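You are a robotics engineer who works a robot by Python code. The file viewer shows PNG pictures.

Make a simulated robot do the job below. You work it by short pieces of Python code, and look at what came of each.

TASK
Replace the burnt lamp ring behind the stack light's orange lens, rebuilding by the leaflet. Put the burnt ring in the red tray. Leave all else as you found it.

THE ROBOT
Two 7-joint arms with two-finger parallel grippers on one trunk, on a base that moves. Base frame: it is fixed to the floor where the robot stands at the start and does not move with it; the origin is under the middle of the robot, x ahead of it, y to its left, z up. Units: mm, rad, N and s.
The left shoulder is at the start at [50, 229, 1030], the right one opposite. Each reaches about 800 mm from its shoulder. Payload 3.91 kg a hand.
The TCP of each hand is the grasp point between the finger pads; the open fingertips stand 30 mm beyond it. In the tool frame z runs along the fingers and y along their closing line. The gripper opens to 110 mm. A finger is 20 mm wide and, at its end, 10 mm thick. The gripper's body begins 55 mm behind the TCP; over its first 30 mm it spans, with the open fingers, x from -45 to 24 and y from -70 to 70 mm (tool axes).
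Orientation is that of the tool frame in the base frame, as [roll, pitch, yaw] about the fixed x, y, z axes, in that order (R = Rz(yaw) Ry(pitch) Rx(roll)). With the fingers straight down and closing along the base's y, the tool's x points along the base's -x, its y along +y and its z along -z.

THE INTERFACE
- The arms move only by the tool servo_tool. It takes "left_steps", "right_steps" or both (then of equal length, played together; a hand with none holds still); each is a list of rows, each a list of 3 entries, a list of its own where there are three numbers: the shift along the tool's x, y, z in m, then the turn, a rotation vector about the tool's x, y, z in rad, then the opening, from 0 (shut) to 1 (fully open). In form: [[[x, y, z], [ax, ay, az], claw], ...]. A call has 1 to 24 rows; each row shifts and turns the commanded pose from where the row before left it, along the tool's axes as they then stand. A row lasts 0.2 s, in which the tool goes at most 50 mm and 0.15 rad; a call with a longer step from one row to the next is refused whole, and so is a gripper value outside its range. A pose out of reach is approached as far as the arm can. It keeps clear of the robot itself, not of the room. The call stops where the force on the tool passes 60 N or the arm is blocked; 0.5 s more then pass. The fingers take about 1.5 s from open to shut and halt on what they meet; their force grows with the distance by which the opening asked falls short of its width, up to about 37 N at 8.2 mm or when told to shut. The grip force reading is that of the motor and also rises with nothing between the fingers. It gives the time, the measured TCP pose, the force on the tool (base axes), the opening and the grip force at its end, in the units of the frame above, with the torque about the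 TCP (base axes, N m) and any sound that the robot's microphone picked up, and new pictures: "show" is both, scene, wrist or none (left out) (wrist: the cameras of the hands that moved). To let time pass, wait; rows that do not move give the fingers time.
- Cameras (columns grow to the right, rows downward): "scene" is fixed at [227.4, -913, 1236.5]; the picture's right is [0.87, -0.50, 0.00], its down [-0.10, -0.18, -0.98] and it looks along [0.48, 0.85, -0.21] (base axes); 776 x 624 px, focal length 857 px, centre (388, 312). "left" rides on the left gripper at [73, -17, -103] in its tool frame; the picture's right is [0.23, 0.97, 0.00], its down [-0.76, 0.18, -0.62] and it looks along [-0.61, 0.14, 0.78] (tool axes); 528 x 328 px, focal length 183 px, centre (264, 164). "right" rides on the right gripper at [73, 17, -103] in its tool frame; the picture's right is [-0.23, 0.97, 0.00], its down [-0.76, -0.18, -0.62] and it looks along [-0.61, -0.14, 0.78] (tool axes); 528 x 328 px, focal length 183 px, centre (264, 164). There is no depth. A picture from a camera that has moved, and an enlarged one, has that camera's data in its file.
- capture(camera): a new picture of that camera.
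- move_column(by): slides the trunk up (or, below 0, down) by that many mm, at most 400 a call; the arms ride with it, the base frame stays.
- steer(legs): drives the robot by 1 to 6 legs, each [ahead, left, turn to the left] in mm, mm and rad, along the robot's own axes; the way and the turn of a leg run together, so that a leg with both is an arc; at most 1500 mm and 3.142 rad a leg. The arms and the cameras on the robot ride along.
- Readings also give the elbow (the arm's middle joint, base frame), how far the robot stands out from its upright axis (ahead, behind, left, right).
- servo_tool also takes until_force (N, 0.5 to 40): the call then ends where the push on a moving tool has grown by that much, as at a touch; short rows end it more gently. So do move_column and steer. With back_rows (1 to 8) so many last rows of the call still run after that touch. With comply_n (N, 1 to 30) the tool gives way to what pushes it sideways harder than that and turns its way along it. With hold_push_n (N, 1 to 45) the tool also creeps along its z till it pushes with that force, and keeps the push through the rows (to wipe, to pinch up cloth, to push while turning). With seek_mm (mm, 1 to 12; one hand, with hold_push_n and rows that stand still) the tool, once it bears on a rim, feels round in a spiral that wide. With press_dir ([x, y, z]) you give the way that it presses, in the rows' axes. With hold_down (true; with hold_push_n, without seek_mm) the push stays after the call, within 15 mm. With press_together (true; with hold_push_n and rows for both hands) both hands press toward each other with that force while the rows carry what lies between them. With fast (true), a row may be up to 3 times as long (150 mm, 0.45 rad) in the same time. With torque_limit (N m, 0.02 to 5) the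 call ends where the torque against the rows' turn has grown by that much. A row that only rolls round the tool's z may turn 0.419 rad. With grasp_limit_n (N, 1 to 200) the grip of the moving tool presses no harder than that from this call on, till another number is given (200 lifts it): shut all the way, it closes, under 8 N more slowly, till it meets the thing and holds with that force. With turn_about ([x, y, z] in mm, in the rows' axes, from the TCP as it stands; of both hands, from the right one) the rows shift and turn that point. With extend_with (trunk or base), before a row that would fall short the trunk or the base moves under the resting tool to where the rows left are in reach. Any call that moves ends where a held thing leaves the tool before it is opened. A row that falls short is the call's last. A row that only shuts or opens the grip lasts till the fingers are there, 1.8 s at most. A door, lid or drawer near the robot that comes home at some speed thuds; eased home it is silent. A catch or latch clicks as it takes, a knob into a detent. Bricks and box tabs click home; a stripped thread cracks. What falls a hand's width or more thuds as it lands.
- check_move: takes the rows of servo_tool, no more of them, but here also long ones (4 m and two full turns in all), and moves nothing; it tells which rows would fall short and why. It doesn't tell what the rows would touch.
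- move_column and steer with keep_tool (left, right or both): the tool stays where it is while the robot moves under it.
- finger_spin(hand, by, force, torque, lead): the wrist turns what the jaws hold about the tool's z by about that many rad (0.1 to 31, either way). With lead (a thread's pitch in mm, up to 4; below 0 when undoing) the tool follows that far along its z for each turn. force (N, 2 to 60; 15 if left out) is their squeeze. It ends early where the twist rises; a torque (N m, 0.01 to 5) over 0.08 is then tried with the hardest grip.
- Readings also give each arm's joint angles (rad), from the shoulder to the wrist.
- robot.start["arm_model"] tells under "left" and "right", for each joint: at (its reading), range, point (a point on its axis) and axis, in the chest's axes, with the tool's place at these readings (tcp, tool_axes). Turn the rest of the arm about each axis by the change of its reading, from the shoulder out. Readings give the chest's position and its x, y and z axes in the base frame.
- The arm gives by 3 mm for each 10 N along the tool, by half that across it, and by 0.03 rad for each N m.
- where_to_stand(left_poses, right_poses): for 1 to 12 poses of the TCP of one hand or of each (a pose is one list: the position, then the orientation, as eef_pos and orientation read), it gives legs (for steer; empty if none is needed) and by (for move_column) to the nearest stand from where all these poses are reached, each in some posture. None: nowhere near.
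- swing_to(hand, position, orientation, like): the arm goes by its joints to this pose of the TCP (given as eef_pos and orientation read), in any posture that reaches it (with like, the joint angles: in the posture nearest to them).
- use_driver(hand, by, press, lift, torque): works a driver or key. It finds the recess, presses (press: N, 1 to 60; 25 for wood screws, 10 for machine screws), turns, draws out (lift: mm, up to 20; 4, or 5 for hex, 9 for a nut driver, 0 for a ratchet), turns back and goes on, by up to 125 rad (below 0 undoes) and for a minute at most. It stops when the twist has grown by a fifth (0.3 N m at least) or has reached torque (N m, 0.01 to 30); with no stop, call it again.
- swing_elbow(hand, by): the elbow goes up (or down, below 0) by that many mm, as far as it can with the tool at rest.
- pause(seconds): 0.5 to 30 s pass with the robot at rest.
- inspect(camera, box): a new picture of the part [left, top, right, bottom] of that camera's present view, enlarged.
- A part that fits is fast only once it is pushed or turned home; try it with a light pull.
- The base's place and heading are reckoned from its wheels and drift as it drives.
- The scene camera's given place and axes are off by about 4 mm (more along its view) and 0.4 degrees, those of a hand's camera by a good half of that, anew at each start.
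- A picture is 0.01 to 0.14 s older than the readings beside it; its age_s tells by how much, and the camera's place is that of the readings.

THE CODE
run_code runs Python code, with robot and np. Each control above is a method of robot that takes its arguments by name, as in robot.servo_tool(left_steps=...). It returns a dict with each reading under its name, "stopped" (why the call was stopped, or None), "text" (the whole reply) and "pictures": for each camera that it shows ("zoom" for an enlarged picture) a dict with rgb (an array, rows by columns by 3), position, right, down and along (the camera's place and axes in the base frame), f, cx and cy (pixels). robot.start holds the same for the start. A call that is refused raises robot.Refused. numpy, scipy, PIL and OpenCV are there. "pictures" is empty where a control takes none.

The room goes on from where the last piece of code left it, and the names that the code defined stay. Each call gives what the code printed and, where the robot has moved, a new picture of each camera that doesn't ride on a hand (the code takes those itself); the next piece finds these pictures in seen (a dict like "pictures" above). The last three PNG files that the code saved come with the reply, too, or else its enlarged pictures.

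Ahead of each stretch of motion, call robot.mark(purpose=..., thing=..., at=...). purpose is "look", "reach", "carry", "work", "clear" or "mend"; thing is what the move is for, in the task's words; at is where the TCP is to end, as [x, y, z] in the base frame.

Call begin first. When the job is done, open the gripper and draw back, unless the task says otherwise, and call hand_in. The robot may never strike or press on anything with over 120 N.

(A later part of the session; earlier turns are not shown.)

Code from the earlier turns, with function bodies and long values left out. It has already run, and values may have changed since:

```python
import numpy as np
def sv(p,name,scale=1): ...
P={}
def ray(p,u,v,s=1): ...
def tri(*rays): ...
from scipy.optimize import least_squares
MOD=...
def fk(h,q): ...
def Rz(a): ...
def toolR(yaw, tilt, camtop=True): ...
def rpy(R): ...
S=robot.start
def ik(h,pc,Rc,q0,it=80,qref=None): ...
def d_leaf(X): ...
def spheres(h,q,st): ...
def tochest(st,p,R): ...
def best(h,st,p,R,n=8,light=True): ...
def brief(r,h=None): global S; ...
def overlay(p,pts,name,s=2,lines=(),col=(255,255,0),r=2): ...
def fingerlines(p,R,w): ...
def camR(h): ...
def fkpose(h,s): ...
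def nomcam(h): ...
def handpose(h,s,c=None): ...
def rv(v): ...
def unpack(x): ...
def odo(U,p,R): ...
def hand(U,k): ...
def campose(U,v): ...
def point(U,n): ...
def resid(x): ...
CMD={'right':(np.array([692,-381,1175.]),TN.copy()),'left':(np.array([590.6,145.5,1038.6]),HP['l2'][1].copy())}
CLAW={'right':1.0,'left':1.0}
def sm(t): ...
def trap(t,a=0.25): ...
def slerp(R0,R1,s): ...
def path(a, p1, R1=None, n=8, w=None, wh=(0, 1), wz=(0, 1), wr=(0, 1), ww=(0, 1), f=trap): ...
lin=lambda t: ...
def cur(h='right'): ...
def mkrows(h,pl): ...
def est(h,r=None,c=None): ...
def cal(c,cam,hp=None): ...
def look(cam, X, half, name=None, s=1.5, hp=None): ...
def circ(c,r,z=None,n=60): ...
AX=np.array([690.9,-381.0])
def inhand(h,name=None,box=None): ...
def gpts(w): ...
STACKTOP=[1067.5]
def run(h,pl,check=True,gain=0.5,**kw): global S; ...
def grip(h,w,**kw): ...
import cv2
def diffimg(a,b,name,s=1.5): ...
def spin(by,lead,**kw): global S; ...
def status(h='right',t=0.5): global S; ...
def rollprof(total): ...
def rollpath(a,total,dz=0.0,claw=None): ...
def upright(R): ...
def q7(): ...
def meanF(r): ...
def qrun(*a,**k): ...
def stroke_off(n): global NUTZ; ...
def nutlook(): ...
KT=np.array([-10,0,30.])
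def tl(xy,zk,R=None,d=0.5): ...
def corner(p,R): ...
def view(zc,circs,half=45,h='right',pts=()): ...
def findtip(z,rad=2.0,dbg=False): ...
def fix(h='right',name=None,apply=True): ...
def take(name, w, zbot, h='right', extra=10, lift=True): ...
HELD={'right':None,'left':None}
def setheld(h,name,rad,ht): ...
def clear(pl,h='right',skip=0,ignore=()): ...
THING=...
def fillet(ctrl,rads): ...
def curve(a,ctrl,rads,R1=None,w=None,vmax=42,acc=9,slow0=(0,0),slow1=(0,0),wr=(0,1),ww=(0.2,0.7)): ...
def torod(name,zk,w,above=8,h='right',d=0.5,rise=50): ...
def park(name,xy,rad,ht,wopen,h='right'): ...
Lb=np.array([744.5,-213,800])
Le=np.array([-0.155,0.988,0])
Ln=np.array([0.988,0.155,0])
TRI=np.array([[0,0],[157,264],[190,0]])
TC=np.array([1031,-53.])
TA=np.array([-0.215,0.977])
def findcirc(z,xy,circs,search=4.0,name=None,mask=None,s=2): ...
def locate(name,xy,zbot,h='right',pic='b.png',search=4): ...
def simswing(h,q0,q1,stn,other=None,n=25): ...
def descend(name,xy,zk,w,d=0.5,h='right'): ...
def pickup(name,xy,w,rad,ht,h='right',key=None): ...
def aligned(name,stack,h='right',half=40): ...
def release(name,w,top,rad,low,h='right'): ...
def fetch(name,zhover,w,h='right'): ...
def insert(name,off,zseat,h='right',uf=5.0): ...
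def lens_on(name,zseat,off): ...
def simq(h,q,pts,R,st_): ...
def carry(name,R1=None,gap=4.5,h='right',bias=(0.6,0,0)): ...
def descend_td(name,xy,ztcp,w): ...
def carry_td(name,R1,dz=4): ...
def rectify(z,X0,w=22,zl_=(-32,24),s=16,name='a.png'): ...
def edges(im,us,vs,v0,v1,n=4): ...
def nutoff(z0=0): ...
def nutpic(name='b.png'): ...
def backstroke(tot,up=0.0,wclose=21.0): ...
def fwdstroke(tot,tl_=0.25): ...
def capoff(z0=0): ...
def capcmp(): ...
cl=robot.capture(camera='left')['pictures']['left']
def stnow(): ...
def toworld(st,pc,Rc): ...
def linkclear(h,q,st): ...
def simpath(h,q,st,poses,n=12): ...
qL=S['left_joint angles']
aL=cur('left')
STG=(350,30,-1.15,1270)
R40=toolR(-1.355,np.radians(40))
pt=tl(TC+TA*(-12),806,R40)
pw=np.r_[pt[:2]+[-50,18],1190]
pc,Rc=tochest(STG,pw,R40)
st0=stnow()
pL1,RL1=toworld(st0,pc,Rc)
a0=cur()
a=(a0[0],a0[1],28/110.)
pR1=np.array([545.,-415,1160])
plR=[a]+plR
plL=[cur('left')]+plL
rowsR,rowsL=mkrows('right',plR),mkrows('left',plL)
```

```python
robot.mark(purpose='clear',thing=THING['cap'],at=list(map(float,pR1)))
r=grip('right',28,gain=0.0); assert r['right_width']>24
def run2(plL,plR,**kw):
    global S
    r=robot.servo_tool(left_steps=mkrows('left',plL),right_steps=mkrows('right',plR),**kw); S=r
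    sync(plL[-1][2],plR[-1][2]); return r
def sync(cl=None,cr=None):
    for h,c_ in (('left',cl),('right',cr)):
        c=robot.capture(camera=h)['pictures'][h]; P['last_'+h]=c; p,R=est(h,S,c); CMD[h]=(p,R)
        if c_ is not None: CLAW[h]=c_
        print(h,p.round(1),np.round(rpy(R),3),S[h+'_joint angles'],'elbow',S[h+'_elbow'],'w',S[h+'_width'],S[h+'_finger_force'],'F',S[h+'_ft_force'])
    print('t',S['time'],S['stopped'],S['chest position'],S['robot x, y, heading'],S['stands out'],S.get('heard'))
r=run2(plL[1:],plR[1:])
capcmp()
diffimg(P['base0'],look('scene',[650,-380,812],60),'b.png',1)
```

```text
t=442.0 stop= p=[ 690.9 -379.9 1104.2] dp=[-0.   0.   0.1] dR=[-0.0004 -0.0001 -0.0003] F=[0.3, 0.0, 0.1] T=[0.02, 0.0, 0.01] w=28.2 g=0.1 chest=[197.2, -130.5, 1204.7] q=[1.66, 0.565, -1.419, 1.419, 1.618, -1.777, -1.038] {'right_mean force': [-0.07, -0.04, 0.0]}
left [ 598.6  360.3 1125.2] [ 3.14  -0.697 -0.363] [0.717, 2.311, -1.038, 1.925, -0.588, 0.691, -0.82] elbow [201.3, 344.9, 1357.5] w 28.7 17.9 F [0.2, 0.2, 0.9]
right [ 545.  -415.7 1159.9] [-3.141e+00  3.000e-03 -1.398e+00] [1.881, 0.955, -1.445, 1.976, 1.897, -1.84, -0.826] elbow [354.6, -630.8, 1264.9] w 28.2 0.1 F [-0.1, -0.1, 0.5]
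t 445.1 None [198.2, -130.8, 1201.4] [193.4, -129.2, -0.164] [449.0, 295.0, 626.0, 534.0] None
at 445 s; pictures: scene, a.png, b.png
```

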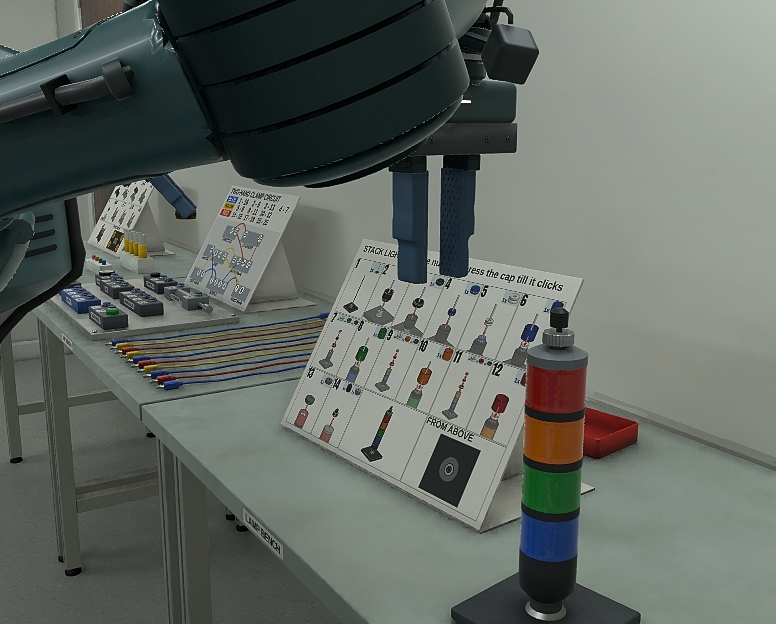

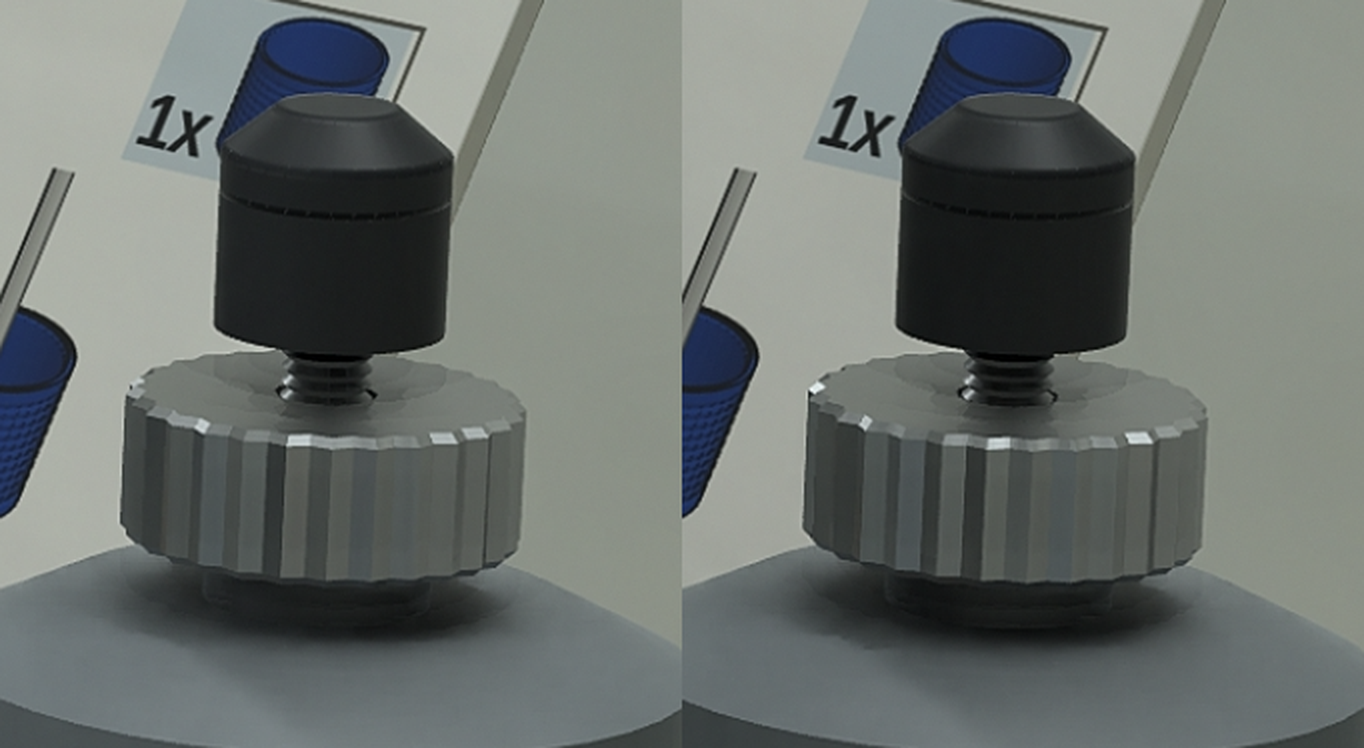

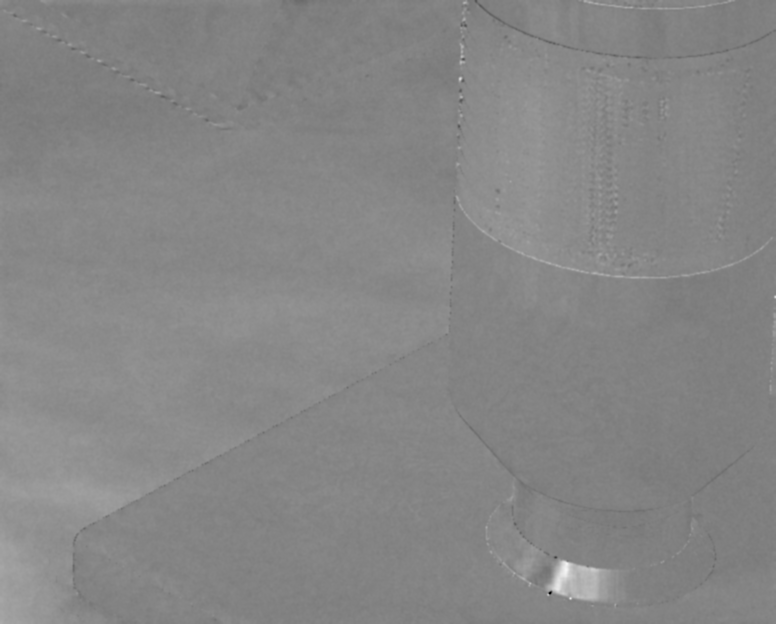

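```python
robot.mark(purpose='carry',thing=THING['burnt'],at=list(map(float,pt)))
S=robot.move_column(by=68); sync()
assert S['stopped'] is None and S['left_eef_pos'][2]>1180
S=robot.steer(legs=[[24.0,234.0,-0.99]]); sync(); print(S['text'][-400:])
sv(P['last_left'],'a.png',2.4)
```

```text
left [ 597.8  361.8 1191.4] [ 3.136 -0.697 -0.361] [0.712, 2.307, -1.049, 1.927, -0.578, 0.679, -0.836] elbow [200.9, 342.0, 1427.2] w 28.7 17.7 F [-0.1, -0.2, -0.4]
right [ 544.8 -415.3 1227.8] [ 3.142e+00  3.000e-03 -1.400e+00] [1.873, 0.96, -1.449, 1.983, 1.888, -1.833, -0.824] elbow [356.4, -627.8, 1333.4] w 28.2 0.1 F [-0.7, -0.1, -0.3]
t 446.5 None [198.1, -130.0, 1272.8] [193.5, -129.2, -0.164] [449.0, 295.0, 627.0, 535.0] None
left [ 918.4  105.2 1192.1] [ 3.139 -0.698 -1.087] [0.712, 2.309, -1.047, 1.927, -0.578, 0.679, -0.834] elbow [612.0, 354.0, 1425.7] w 28.7 18.2 F [-0.3, -0.6, 0.4]
right [ 362.8 -440.4 1227.7] [ 3.141e+00  3.000e-03 -2.124e+00] [1.874, 0.958, -1.449, 1.983, 1.89, -1.833, -0.824] elbow [77.6, -479.6, 1335.1] w 28.2 0.1 F [0.7, 0.1, -0.5]
t 453.1 stopped in leg 1: the robot was blocked (the scanner: something stands in the base's way); the commanded pose is now the measured one [292.2, 2.2, 1273.5] [298.0, -1.1, -0.882] [449.0, 295.0, 626.0, 535.0] None
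, 1335.1]
trunk travel left (down, up): [-493.0, 10.0]
robot x, y, heading: [298.0, -1.1, -0.882]
stands out: [449.0, 295.0, 626.0, 535.0]
chest position: [292.2, 2.2, 1273.5]
chest axes: [[0.6332, -0.774, 0.0], [0.774, 0.6332, 0.0], [0.0, 0.0, 1.0]]
stops so far: 1
stopped in leg 1: the robot was blocked (the scanner: something stands in the base's way); the commanded pose is now the measured one
at 453 s; pictures: scene, a.png
```

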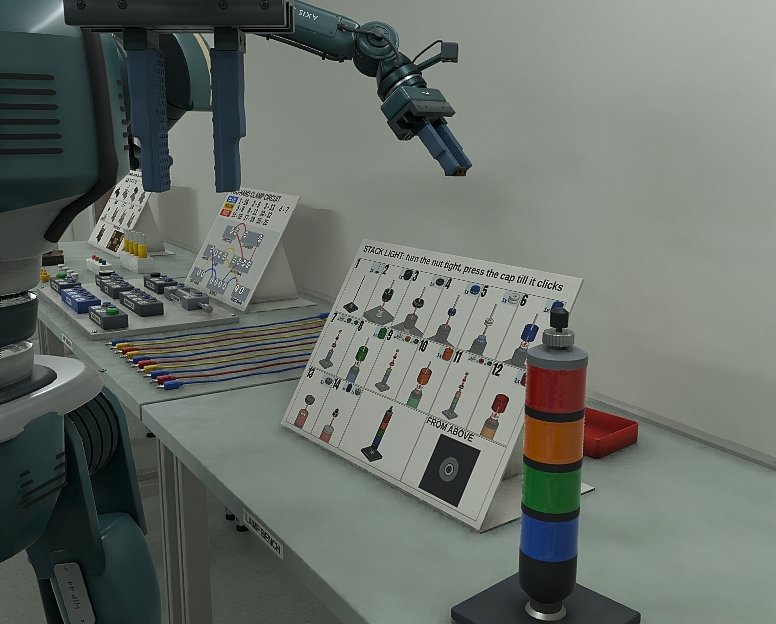

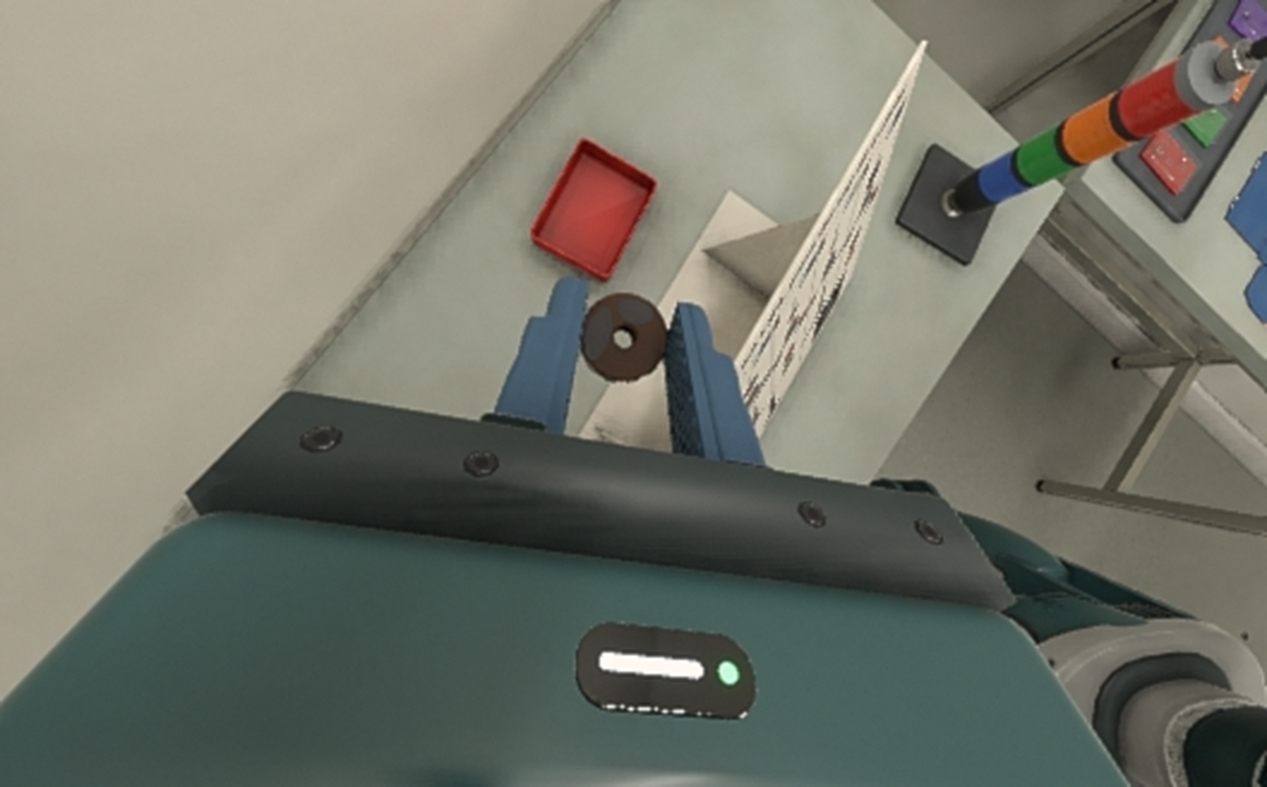

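```python
cr=robot.capture(camera='right')['pictures']['right']; sv(cr,'a.png',2.6)
z=robot.inspect(camera='scene',box=[0,330,330,624])['pictures']['zoom']; sv(z,'b.png',1.5)
z=robot.inspect(camera='left',box=[330,150,528,328])['pictures']['zoom']; sv(z,'c.png',2)
```

```text
at 453 s; pictures: a.png, b.png, c.png
```

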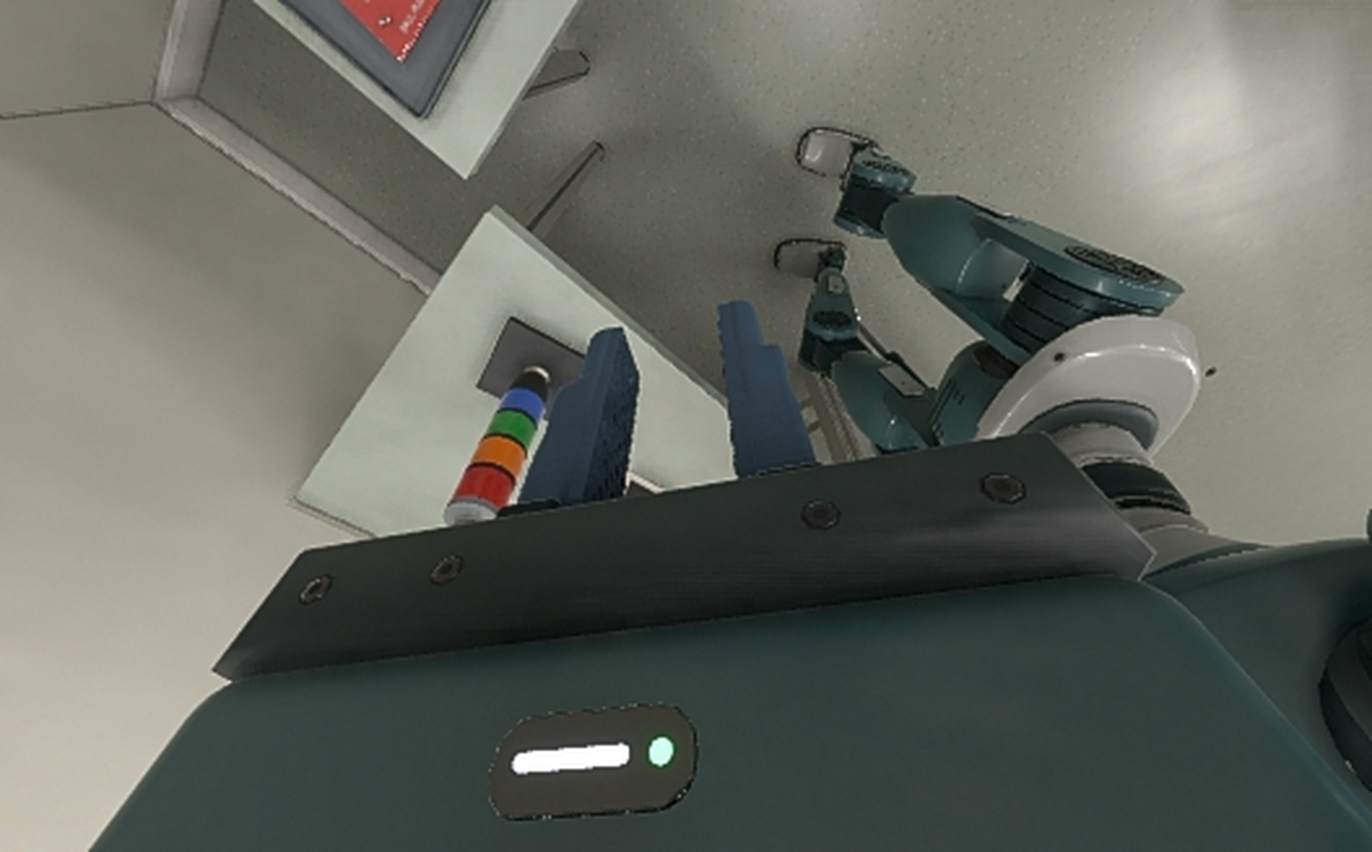

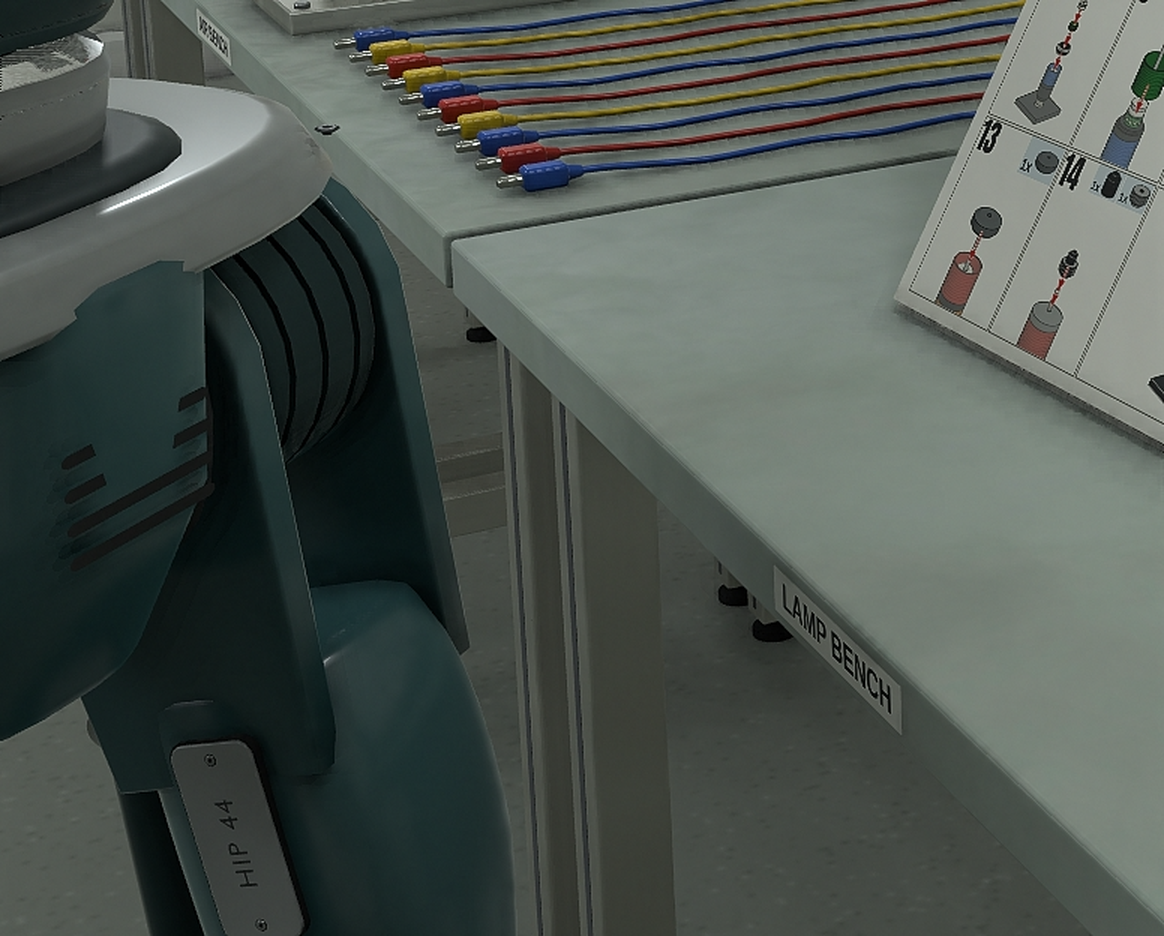

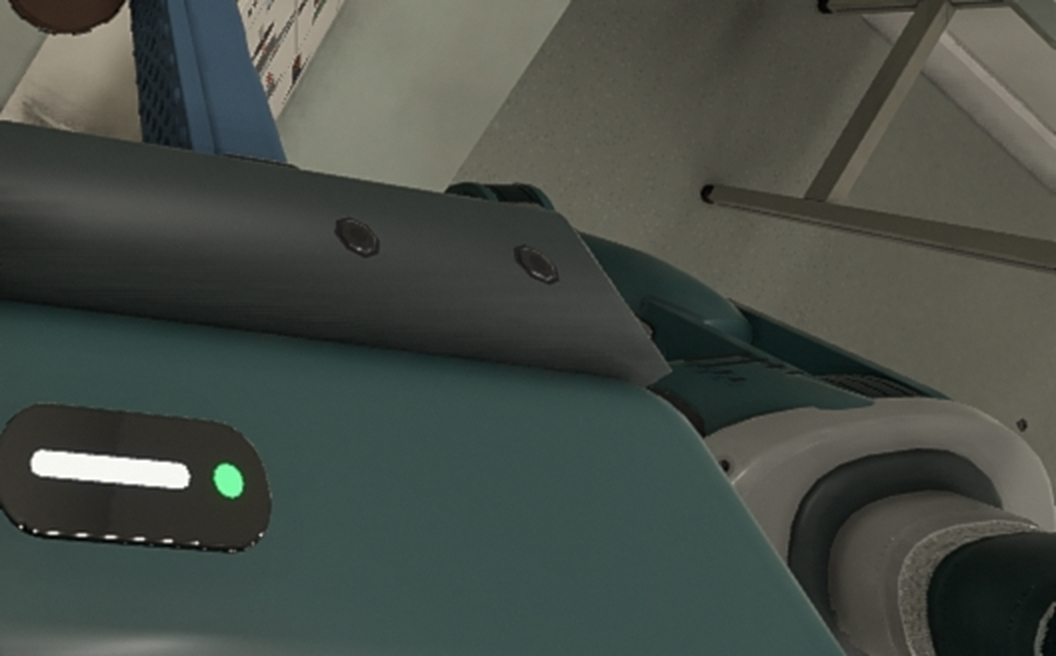

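```python
pl_,Rl_=est('left',S,P['last_left'])
zl=look('left',[1000,-53,820],170,hp=(pl_,Rl_))
TB=np.array([TA[1],-TA[0]])
rim=[np.r_[TC+TA*s1*64+TB*s2*48.5,829] for s1,s2 in ((1,1),(1,-1),(-1,-1),(-1,1))]
overlay(zl,rim+[[*TC,803]],'a.png',2.4,[])
full=cal(P['last_left'],'left',(pl_,Rl_))
z2=look('left',[830,-230,950],200,hp=(pl_,Rl_))
overlay(z2,[[898,-187,1062],[865,15,1062.5],[744,-213,800],[*AX,812]],'b.png',2.4,[])
print(TRI,Lb,Ln,Le)
```

```text
[[  0   0]
 [157 264]
 [190   0]] [ 744.5 -213.   800. ] [0.988 0.155 0.   ] [-0.155  0.988  0.   ]
at 453 s; pictures: a.png, b.png
```

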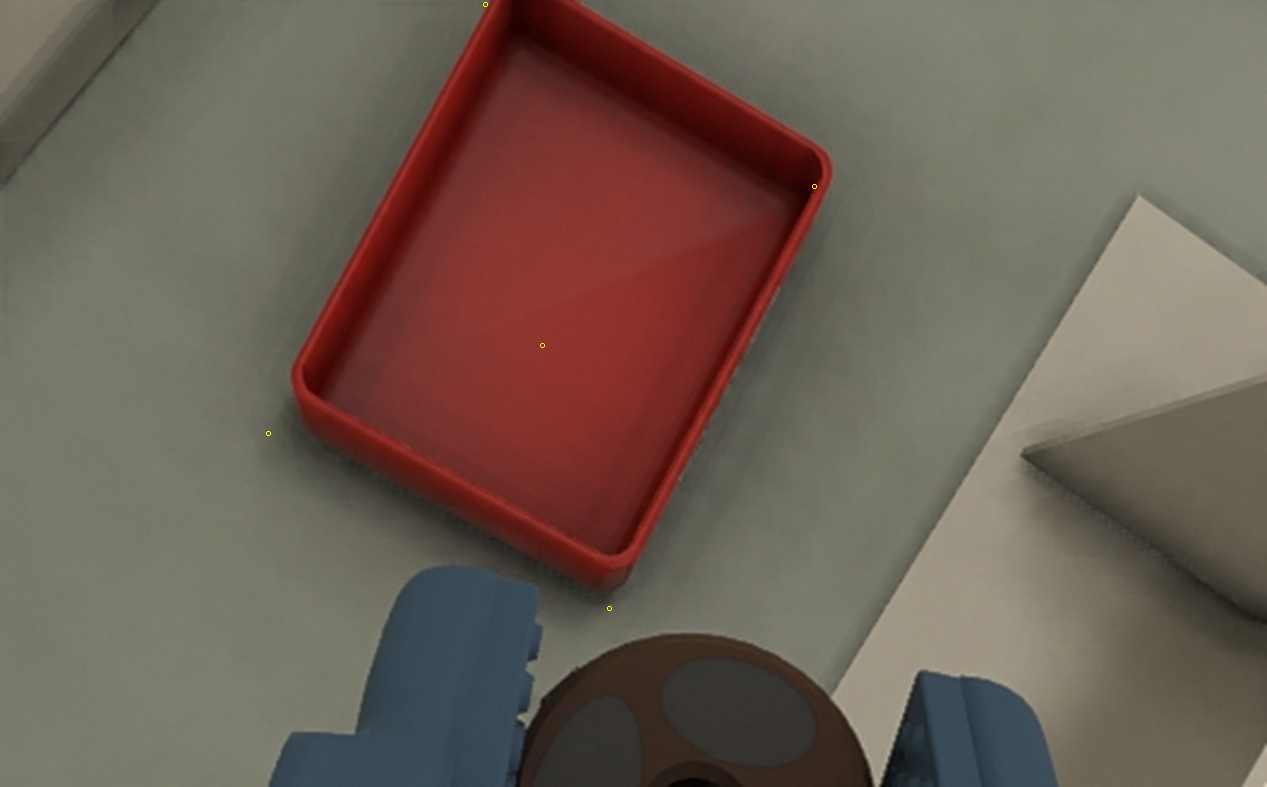

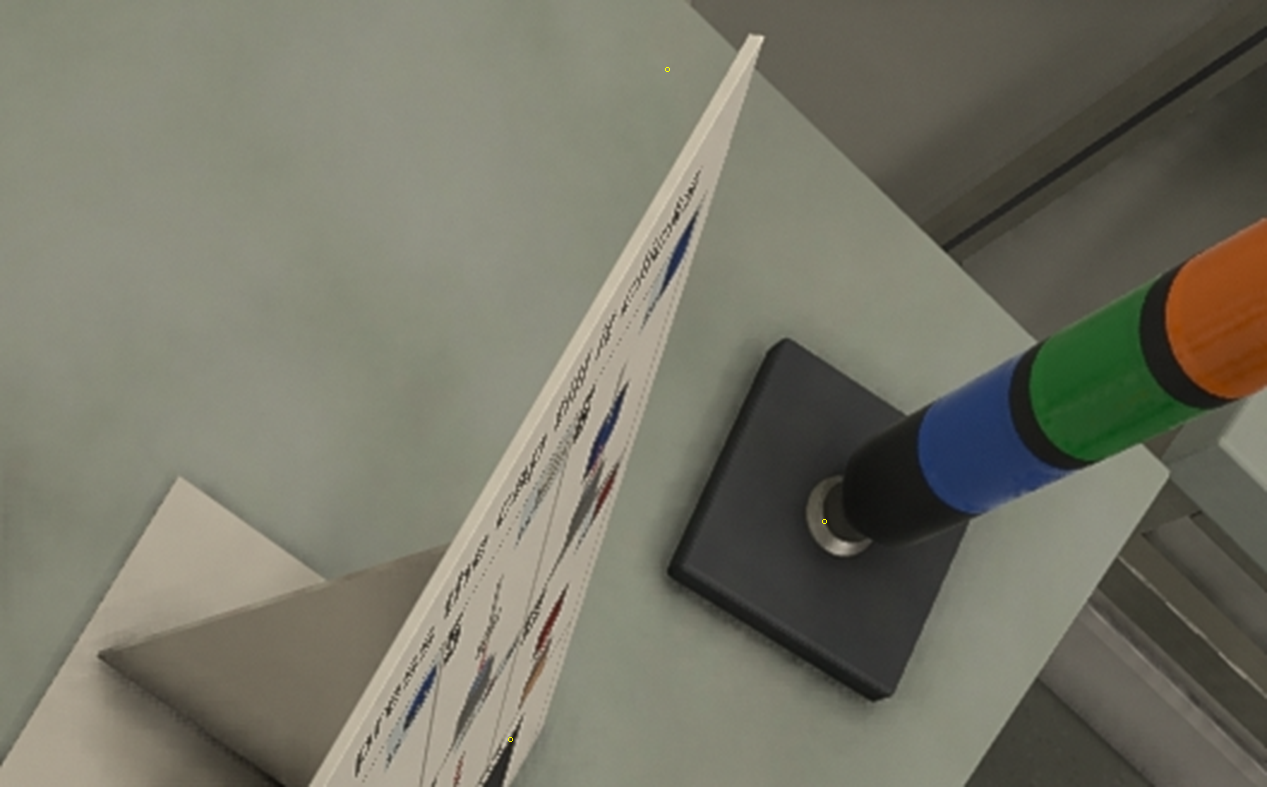

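```python
def bp(z,u,v,zz,s=2.4):
    o,d=ray(z,u/s,v/s); return o+d*(zz-o[2])/d[2]
print('leaf corner',bp(z2,757,37,1062).round(1),'edge',bp(z2,318,785,1062.3).round(1),'light',bp(z2,840,515,813).round(1),'foot',bp(z2,180,478,803).round(1),'rib',bp(z2,100,655,803).round(1))
print('bench corner',bp(z2,1168,478,800).round(1))
zl=look('left',[1030,-68,820],130,hp=(pl_,Rl_)); sv(zl,'a.png',2.4)
def trayfit(z,zr=829):
    im=np.asarray(z['rgb']).astype(int); m=((im[...,0]>im[...,1]*1.6)&(im[...,0]>60)&(im[...,0]-im[...,2]>35)).astype(np.uint8)
    n,lab,stt,_=cv2.connectedComponentsWithStats(m); k=1+stt[1:,4].argmax(); return (lab==k)
m=trayfit(zl); cs_,_=cv2.findContours(m.astype(np.uint8),cv2.RETR_EXTERNAL,cv2.CHAIN_APPROX_NONE); cpx=max(cs_,key=len)[:,0,:]+0.5
X=np.array([bp(zl,u,v,829,1) for u,v in cpx]); print(cv2.minAreaRect(X[:,:2].astype(np.float32)))
print(zl['position'])
# where is the left hand in the scene camera
zs=look('scene',pl_,90); overlay(zs,[pl_],'b.png',1.5,fingerlines(pl_,Rl_,30))
```

```text
leaf corner [ 886.3 -208.7 1062. ] edge [ 864.1   -7.2 1062.3] light [ 687.1 -387.5  813. ] foot [ 927.1 -201.   803. ] rib [ 908.  -119.5  803. ]
bench corner [ 558.2 -533.3  800. ]
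((1031.7918701171875, -60.943145751953125), (100.73628234863281, 136.09613037109375), 10.743796348571777)
[ 926.54207697  123.0693287  1320.11183294]
at 453 s; pictures: a.png, b.png
```

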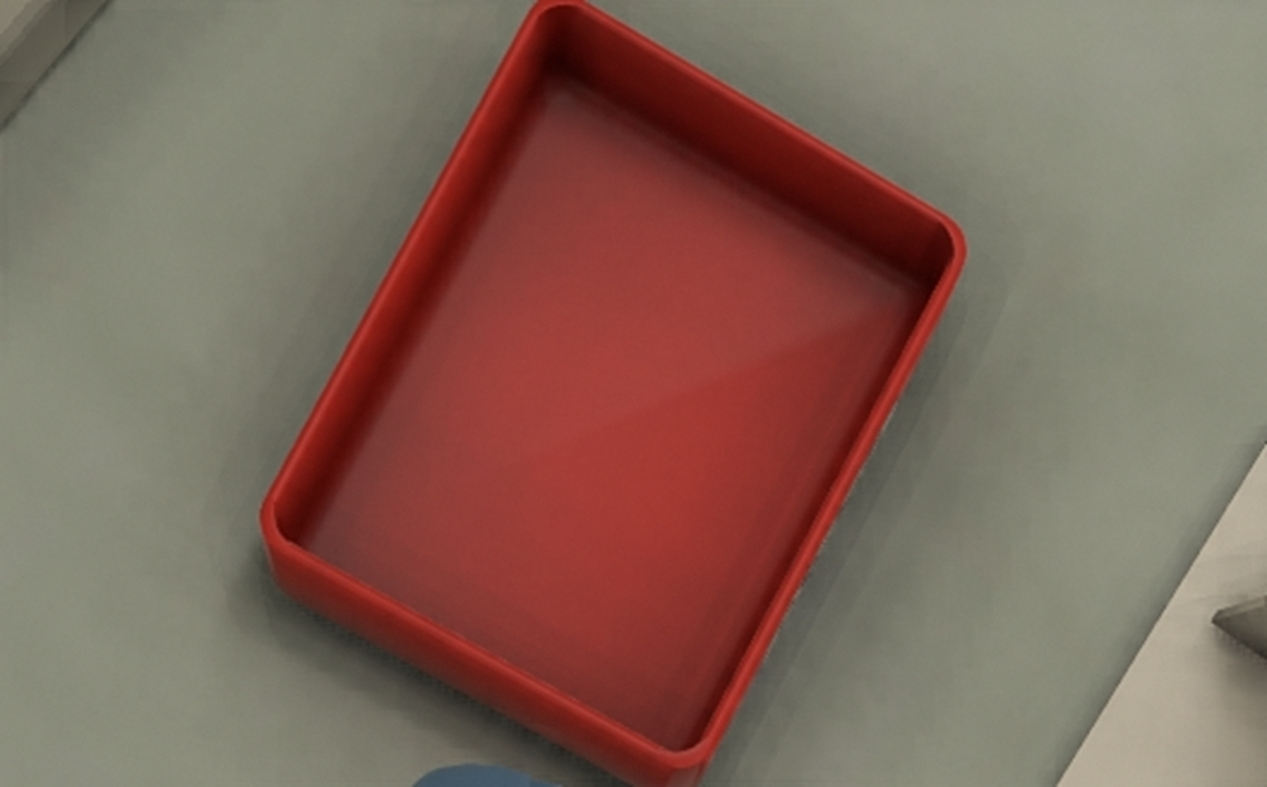

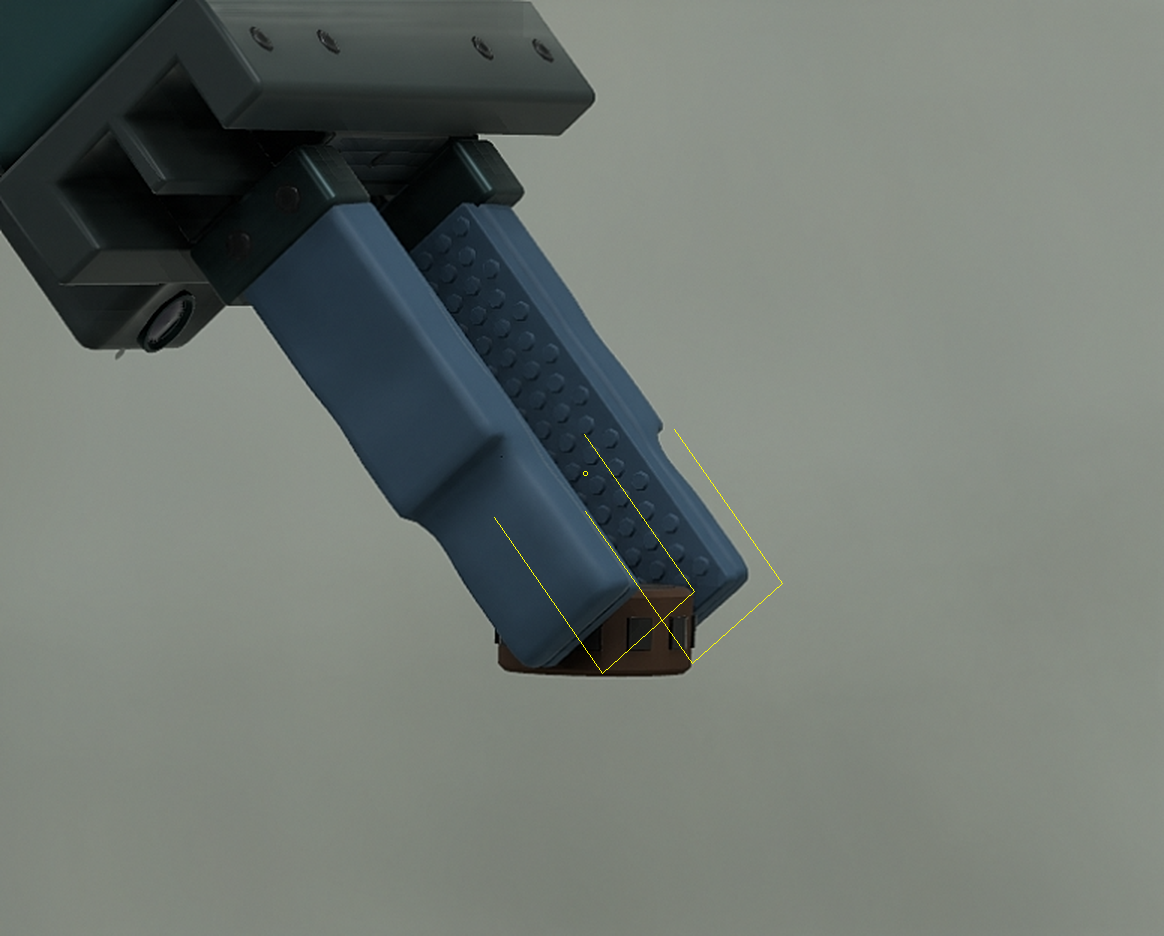

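```python
zs=robot.inspect(camera='scene',box=[540,250,620,314])['pictures']['zoom']; zs=cal(zs,'scene'); sv(zs,'a.png',1)
zs2=robot.inspect(camera='scene',box=[325,215,405,279])['pictures']['zoom']; zs2=cal(zs2,'scene'); sv(zs2,'b.png',1)
```

```text
at 453 s; pictures: a.png, b.png
```

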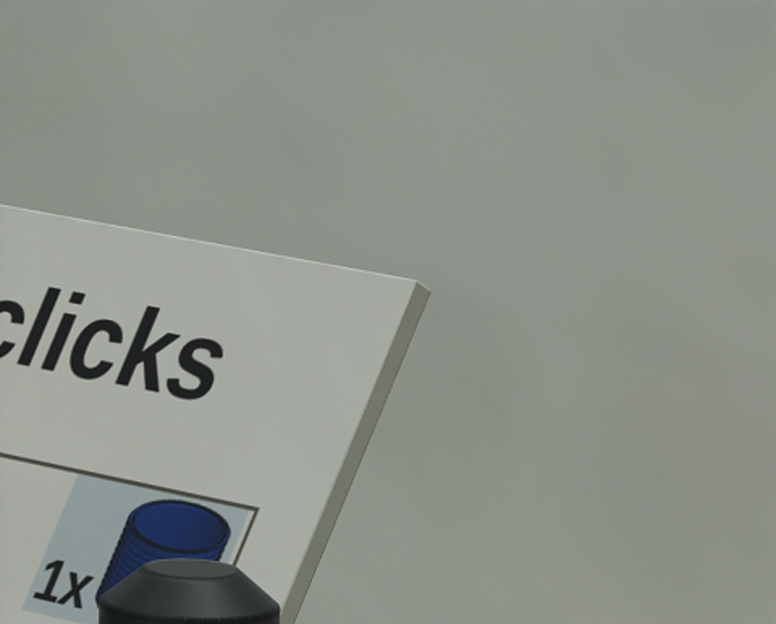

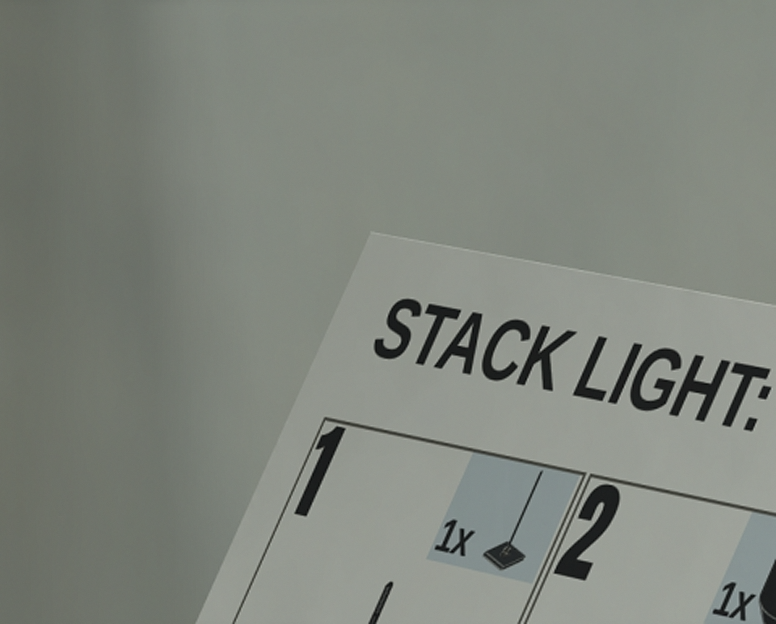

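```python
# old (scene) frame -> present odometry frame: fit from light base, cap top, tray
zc=look('left',[687,-387,1075],60,hp=(pl_,Rl_)); sv(zc,'a.png',2)
def o2n(X,par): return np.r_[Rz(par[2])[:2,:2]@(np.asarray(X[:2])-AX)+AX+par[:2],X[2]]
obs=[((*AX,813),(687.1,-387.5)),((1031,-53,829),(1032.5,-66))]
res=least_squares(lambda par: np.concatenate([o2n(np.array(X,float),par)[:2]-Y for X,Y in obs]+[[ -((o2n(np.r_[pl_],par)-pl_)[:2]@np.array([0.82,-0.57]))+7.0]]),np.zeros(3)); par=res.x; print(par,res.fun.round(1))
def nray(z,u,v):
    o,d=ray(z,u,v); return o2n(o,par),Rz(par[2])@d
Xc,e=tri(nray(zs,416,281),ray(z2,764/2.4,37/2.4)); print('corner',Xc,e)
o,d=nray(zs2,371,233); Xl=o+d*(Xc[2]-o[2])/d[2]; print('left corner',Xl.round(1),np.linalg.norm(Xl-Xc))
print('edge pt',bp(z2,327,785,Xc[2]).round(1))
```

```text
[-3.99992583 -6.93635728 -0.01433755] [-0.2 -0.4 -0.8  1.2 -1.3]
corner [ 885.7 -207.  1064.7] [0.4, 0.4]
left corner [ 839.2  210.5 1064.7] 420.03179037321365
edge pt [ 863.1   -7.3 1064.7]
at 453 s; pictures: a.png
```

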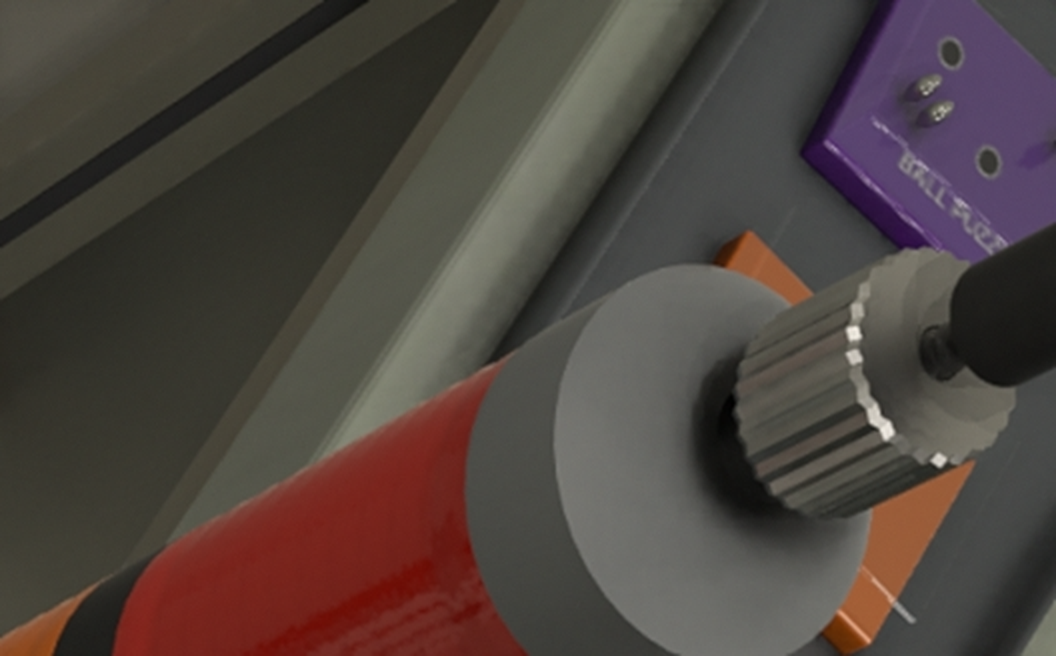

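```python
Le=np.r_[(Xl-Xc)[:2],0]; Le/=np.linalg.norm(Le); Ln=np.array([Le[1],-Le[0],0]); Lb=np.r_[(Xc-157*Ln)[:2],800.]; TRI=np.array([[0,0],[159,266],[199,0]])
TC=np.array([1032.5,-66.]); TA=np.array([-0.19,0.982]); TB=np.array([TA[1],-TA[0]]); AXo=AX.copy(); AXn=np.array([687.,-387.7]); C=AXn
RB=HELD['left'].mean(0)     # ring centre in the tool
def ringpose(xy,R,zf=804.0):
    X=np.vstack([HELD['left'],gpts(38)[:80]])@R.T; c=R@RB
    return np.r_[np.asarray(xy)-c[:2],zf-X[:,2].min()]
def gdense(w):
    g=[]
    for sg in (-1,1):
        for x in (-11,11):
            for z in np.linspace(-55,30,24):
                for y in (w/2,w/2+(11 if z>3 else 16)): g.append([x,sg*y,z])
    for x in np.linspace(-45,24,8):
        for y in np.linspace(-65,65,14):
            for z in (-55,-70): g.append([x,y,z])
    return np.vstack([g,HELD['left']]) if HELD['left'] is not None else np.array(g)
GD=gdense(38)
def d_tray(X):
    u=np.abs((X[:,:2]-TC)@TA)-63; v=np.abs((X[:,:2]-TC)@TB)-48
    sd=np.where((u<0)&(v<0),np.maximum(u,v),np.hypot(np.maximum(u,0),np.maximum(v,0)))
    return np.hypot(np.maximum(0,np.abs(sd)-1.5),np.maximum(0,X[:,2]-829))
def evalpose(st,xy,yaw,tilt,seeds):
    R=toolR(yaw,np.radians(tilt)); p=ringpose(xy,R); ct=d_tray(p+GD@R.T).min()
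    if ct<7: return None
    pc,Rc=tochest(st,p,R); reach=np.linalg.norm(pc-190*Rc[:,2]-MOD['left']['pt'][1])
    if reach>600: return None
    out=None
    for q0 in seeds:
        q,ok=ik('left',pc,Rc,q0,30)
        if not ok: continue
        lc=linkclear('left',q,st); c=lc[:5].min()
        if out is None or c>out[0]: out=(c,lc,q.round(2),round(ct,1),round(reach))
    return out
seeds=[[0.85,1.46,-1.89,1.0,0.47,0.36,-2.16],[0.5,1.3,-1.4,1.0,-0.8,0.4,-1.2],[1.2,1.3,-2.1,1.0,-0.5,0.3,-1.2]]
import itertools,time
t0=time.time(); stc=stnow(); print(stc)
for st in [stc,(stc[0],stc[1],stc[2],1240),(295,0,-1.15,1275),(295,60,-1.15,1275),(295,-50,-1.15,1275),(295,0,-1.4,1275)]:
    res_=[]
    for yaw,tilt,u,v in itertools.product((-1.7,-1.5,-1.35,-1.15),(30,40,50),(-25,0,25),(-8,4)):
        o=evalpose(st,TC+TA*u+TB*v,yaw,tilt,seeds[:2])
        if o: res_.append((o[0],yaw,tilt,u,v,o))
    res_.sort(key=lambda x:-x[0]); print(st,time.time()-t0)
    for x in res_[:3]: print('   ',x)
```

```text
(292.2, 2.2, -0.8851231031788808, 1273.5)
(292.2, 2.2, -0.8851231031788808, 1273.5) 0.29328012466430664
    (np.float64(13.0), -1.35, 30, 25, 4, (np.float64(13.0), array([  88.,   13.,   84.,   49.,   57., 1091., 1201.]), array([ 1.2 ,  1.03, -2.15,  0.81, -0.24,  0.59, -1.45]), np.float64(9.8), 577))
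    (np.float64(12.0), -1.15, 30, 0, 4, (np.float64(12.0), array([  98.,   12.,   73.,   43.,   46., 1089., 1212.]), array([ 1.3 ,  0.99, -2.3 ,  0.89, -0.23,  0.41, -1.2 ]), np.float64(10.1), 567))
    (np.float64(12.0), -1.15, 30, 25, 4, (np.float64(12.0), array([ 102.,   12.,   71.,   41.,   44., 1085., 1217.]), array([ 1.3 ,  1.06, -2.29,  0.95, -0.24,  0.4 , -1.23]), np.float64(10.1), 560))
(292.2, 2.2, -0.8851231031788808, 1240) 0.6381931304931641
    (np.float64(12.0), -1.15, 30, 0, 4, (np.float64(12.0), array([  90.,   12.,   73.,   43.,   46., 1089., 1205.]), array([ 1.44,  1.06, -2.35,  1.02, -0.42,  0.41, -1.03]), np.float64(10.1), 552))
    (np.float64(11.0), -1.15, 30, -25, 4, (np.float64(11.0), array([  86.,   11.,   75.,   45.,   48., 1094., 1201.]), array([ 1.43,  0.98, -2.36,  0.95, -0.38,  0.42, -1.02]), np.float64(10.1), 561))
    (np.float64(11.0), -1.15, 30, 25, 4, (np.float64(11.0), array([  93.,   11.,   71.,   41.,   44., 1084., 1208.]), array([ 1.44,  1.13, -2.33,  1.07, -0.45,  0.4 , -1.05]), np.float64(10.1), 545))
(295, 0, -1.15, 1275) 0.9331130981445312
    (np.float64(32.0), -1.5, 30, 25, 4, (np.float64(32.0), array([ 103.,   32.,   92.,   57.,   68., 1095., 1221.]), array([ 0.95,  1.37, -2.05,  0.89,  0.05,  0.67, -1.82]), np.float64(7.8), 568))
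    (np.float64(31.0), -1.5, 30, 0, 4, (np.float64(31.0), array([  97.,   31.,   94.,   59.,   70., 1099., 1215.]), array([ 0.99,  1.32, -2.06,  0.85,  0.  ,  0.67, -1.76]), np.float64(7.8), 572))
    (np.float64(31.0), -1.35, 30, 0, 4, (np.float64(31.0), array([ 106.,   31.,   86.,   51.,   59., 1096., 1225.]), array([ 1.03,  1.36, -2.08,  0.96, -0.02,  0.52, -1.63]), np.float64(9.8), 559))
(295, 60, -1.15, 1275) 1.229365348815918
    (np.float64(32.0), -1.5, 30, 25, 4, (np.float64(32.0), array([  95.,   32.,   93.,   57.,   68., 1095., 1214.]), array([ 1.05,  1.28, -2.07,  0.87, -0.08,  0.62, -1.66]), np.float64(7.8), 570))
    (np.float64(32.0), -1.35, 30, 25, 4, (np.float64(32.0), array([ 103.,   32.,   84.,   49.,   57., 1091., 1223.]), array([ 1.1 ,  1.32, -2.11,  0.98, -0.1 ,  0.48, -1.52]), np.float64(9.8), 557))
    (np.float64(30.0), -1.35, 30, 0, 4, (np.float64(30.0), array([  98.,   30.,   86.,   51.,   59., 1096., 1217.]), array([ 1.13,  1.26, -2.13,  0.93, -0.13,  0.49, -1.46]), np.float64(9.8), 564))
(295, -50, -1.15, 1275) 1.528247594833374
    (np.float64(31.0), -1.5, 30, 25, 4, (np.float64(31.0), array([ 107.,   31.,   93.,   57.,   68., 1095., 1224.]), array([ 0.85,  1.41, -2.06,  0.85,  0.2 ,  0.75, -1.97]), np.float64(7.8), 572))
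    (np.float64(30.0), -1.5, 30, 0, 4, (np.float64(30.0), array([ 102.,   30.,   94.,   59.,   70., 1100., 1219.]), array([ 0.9 ,  1.37, -2.05,  0.84,  0.13,  0.73, -1.9 ]), np.float64(7.8), 574))
    (np.float64(29.0), -1.35, 30, -25, 4, (np.float64(29.0), array([ 107.,   29.,   88.,   53.,   61., 1101., 1225.]), array([ 0.97,  1.38, -2.06,  0.93,  0.06,  0.57, -1.71]), np.float64(9.8), 563))
(295, 0, -1.4, 1275) 1.878626823425293
    (np.float64(40.0), -1.5, 30, 25, 4, (np.float64(40.0), array([ 117.,   40.,   93.,   57.,   68., 1095., 1235.]), array([ 0.55,  1.5 , -2.15,  0.88,  0.78,  0.83, -2.23]), np.float64(7.8), 569))
    (np.float64(39.0), -1.5, 30, 0, 4, (np.float64(39.0), array([ 115.,   39.,   94.,   59.,   70., 1100., 1234.]), array([ 0.62,  1.49, -2.14,  0.87,  0.68,  0.79, -2.15]), np.float64(7.8), 570))
    (np.float64(38.0), -1.5, 30, -25, 4, (np.float64(38.0), array([ 111.,   38.,   96.,   61.,   72., 1104., 1230.]), array([ 0.68,  1.47, -2.12,  0.84,  0.59,  0.76, -2.07]), np.float64(7.8), 573))
at 453 s; pictures: none, as the robot has not moved
```

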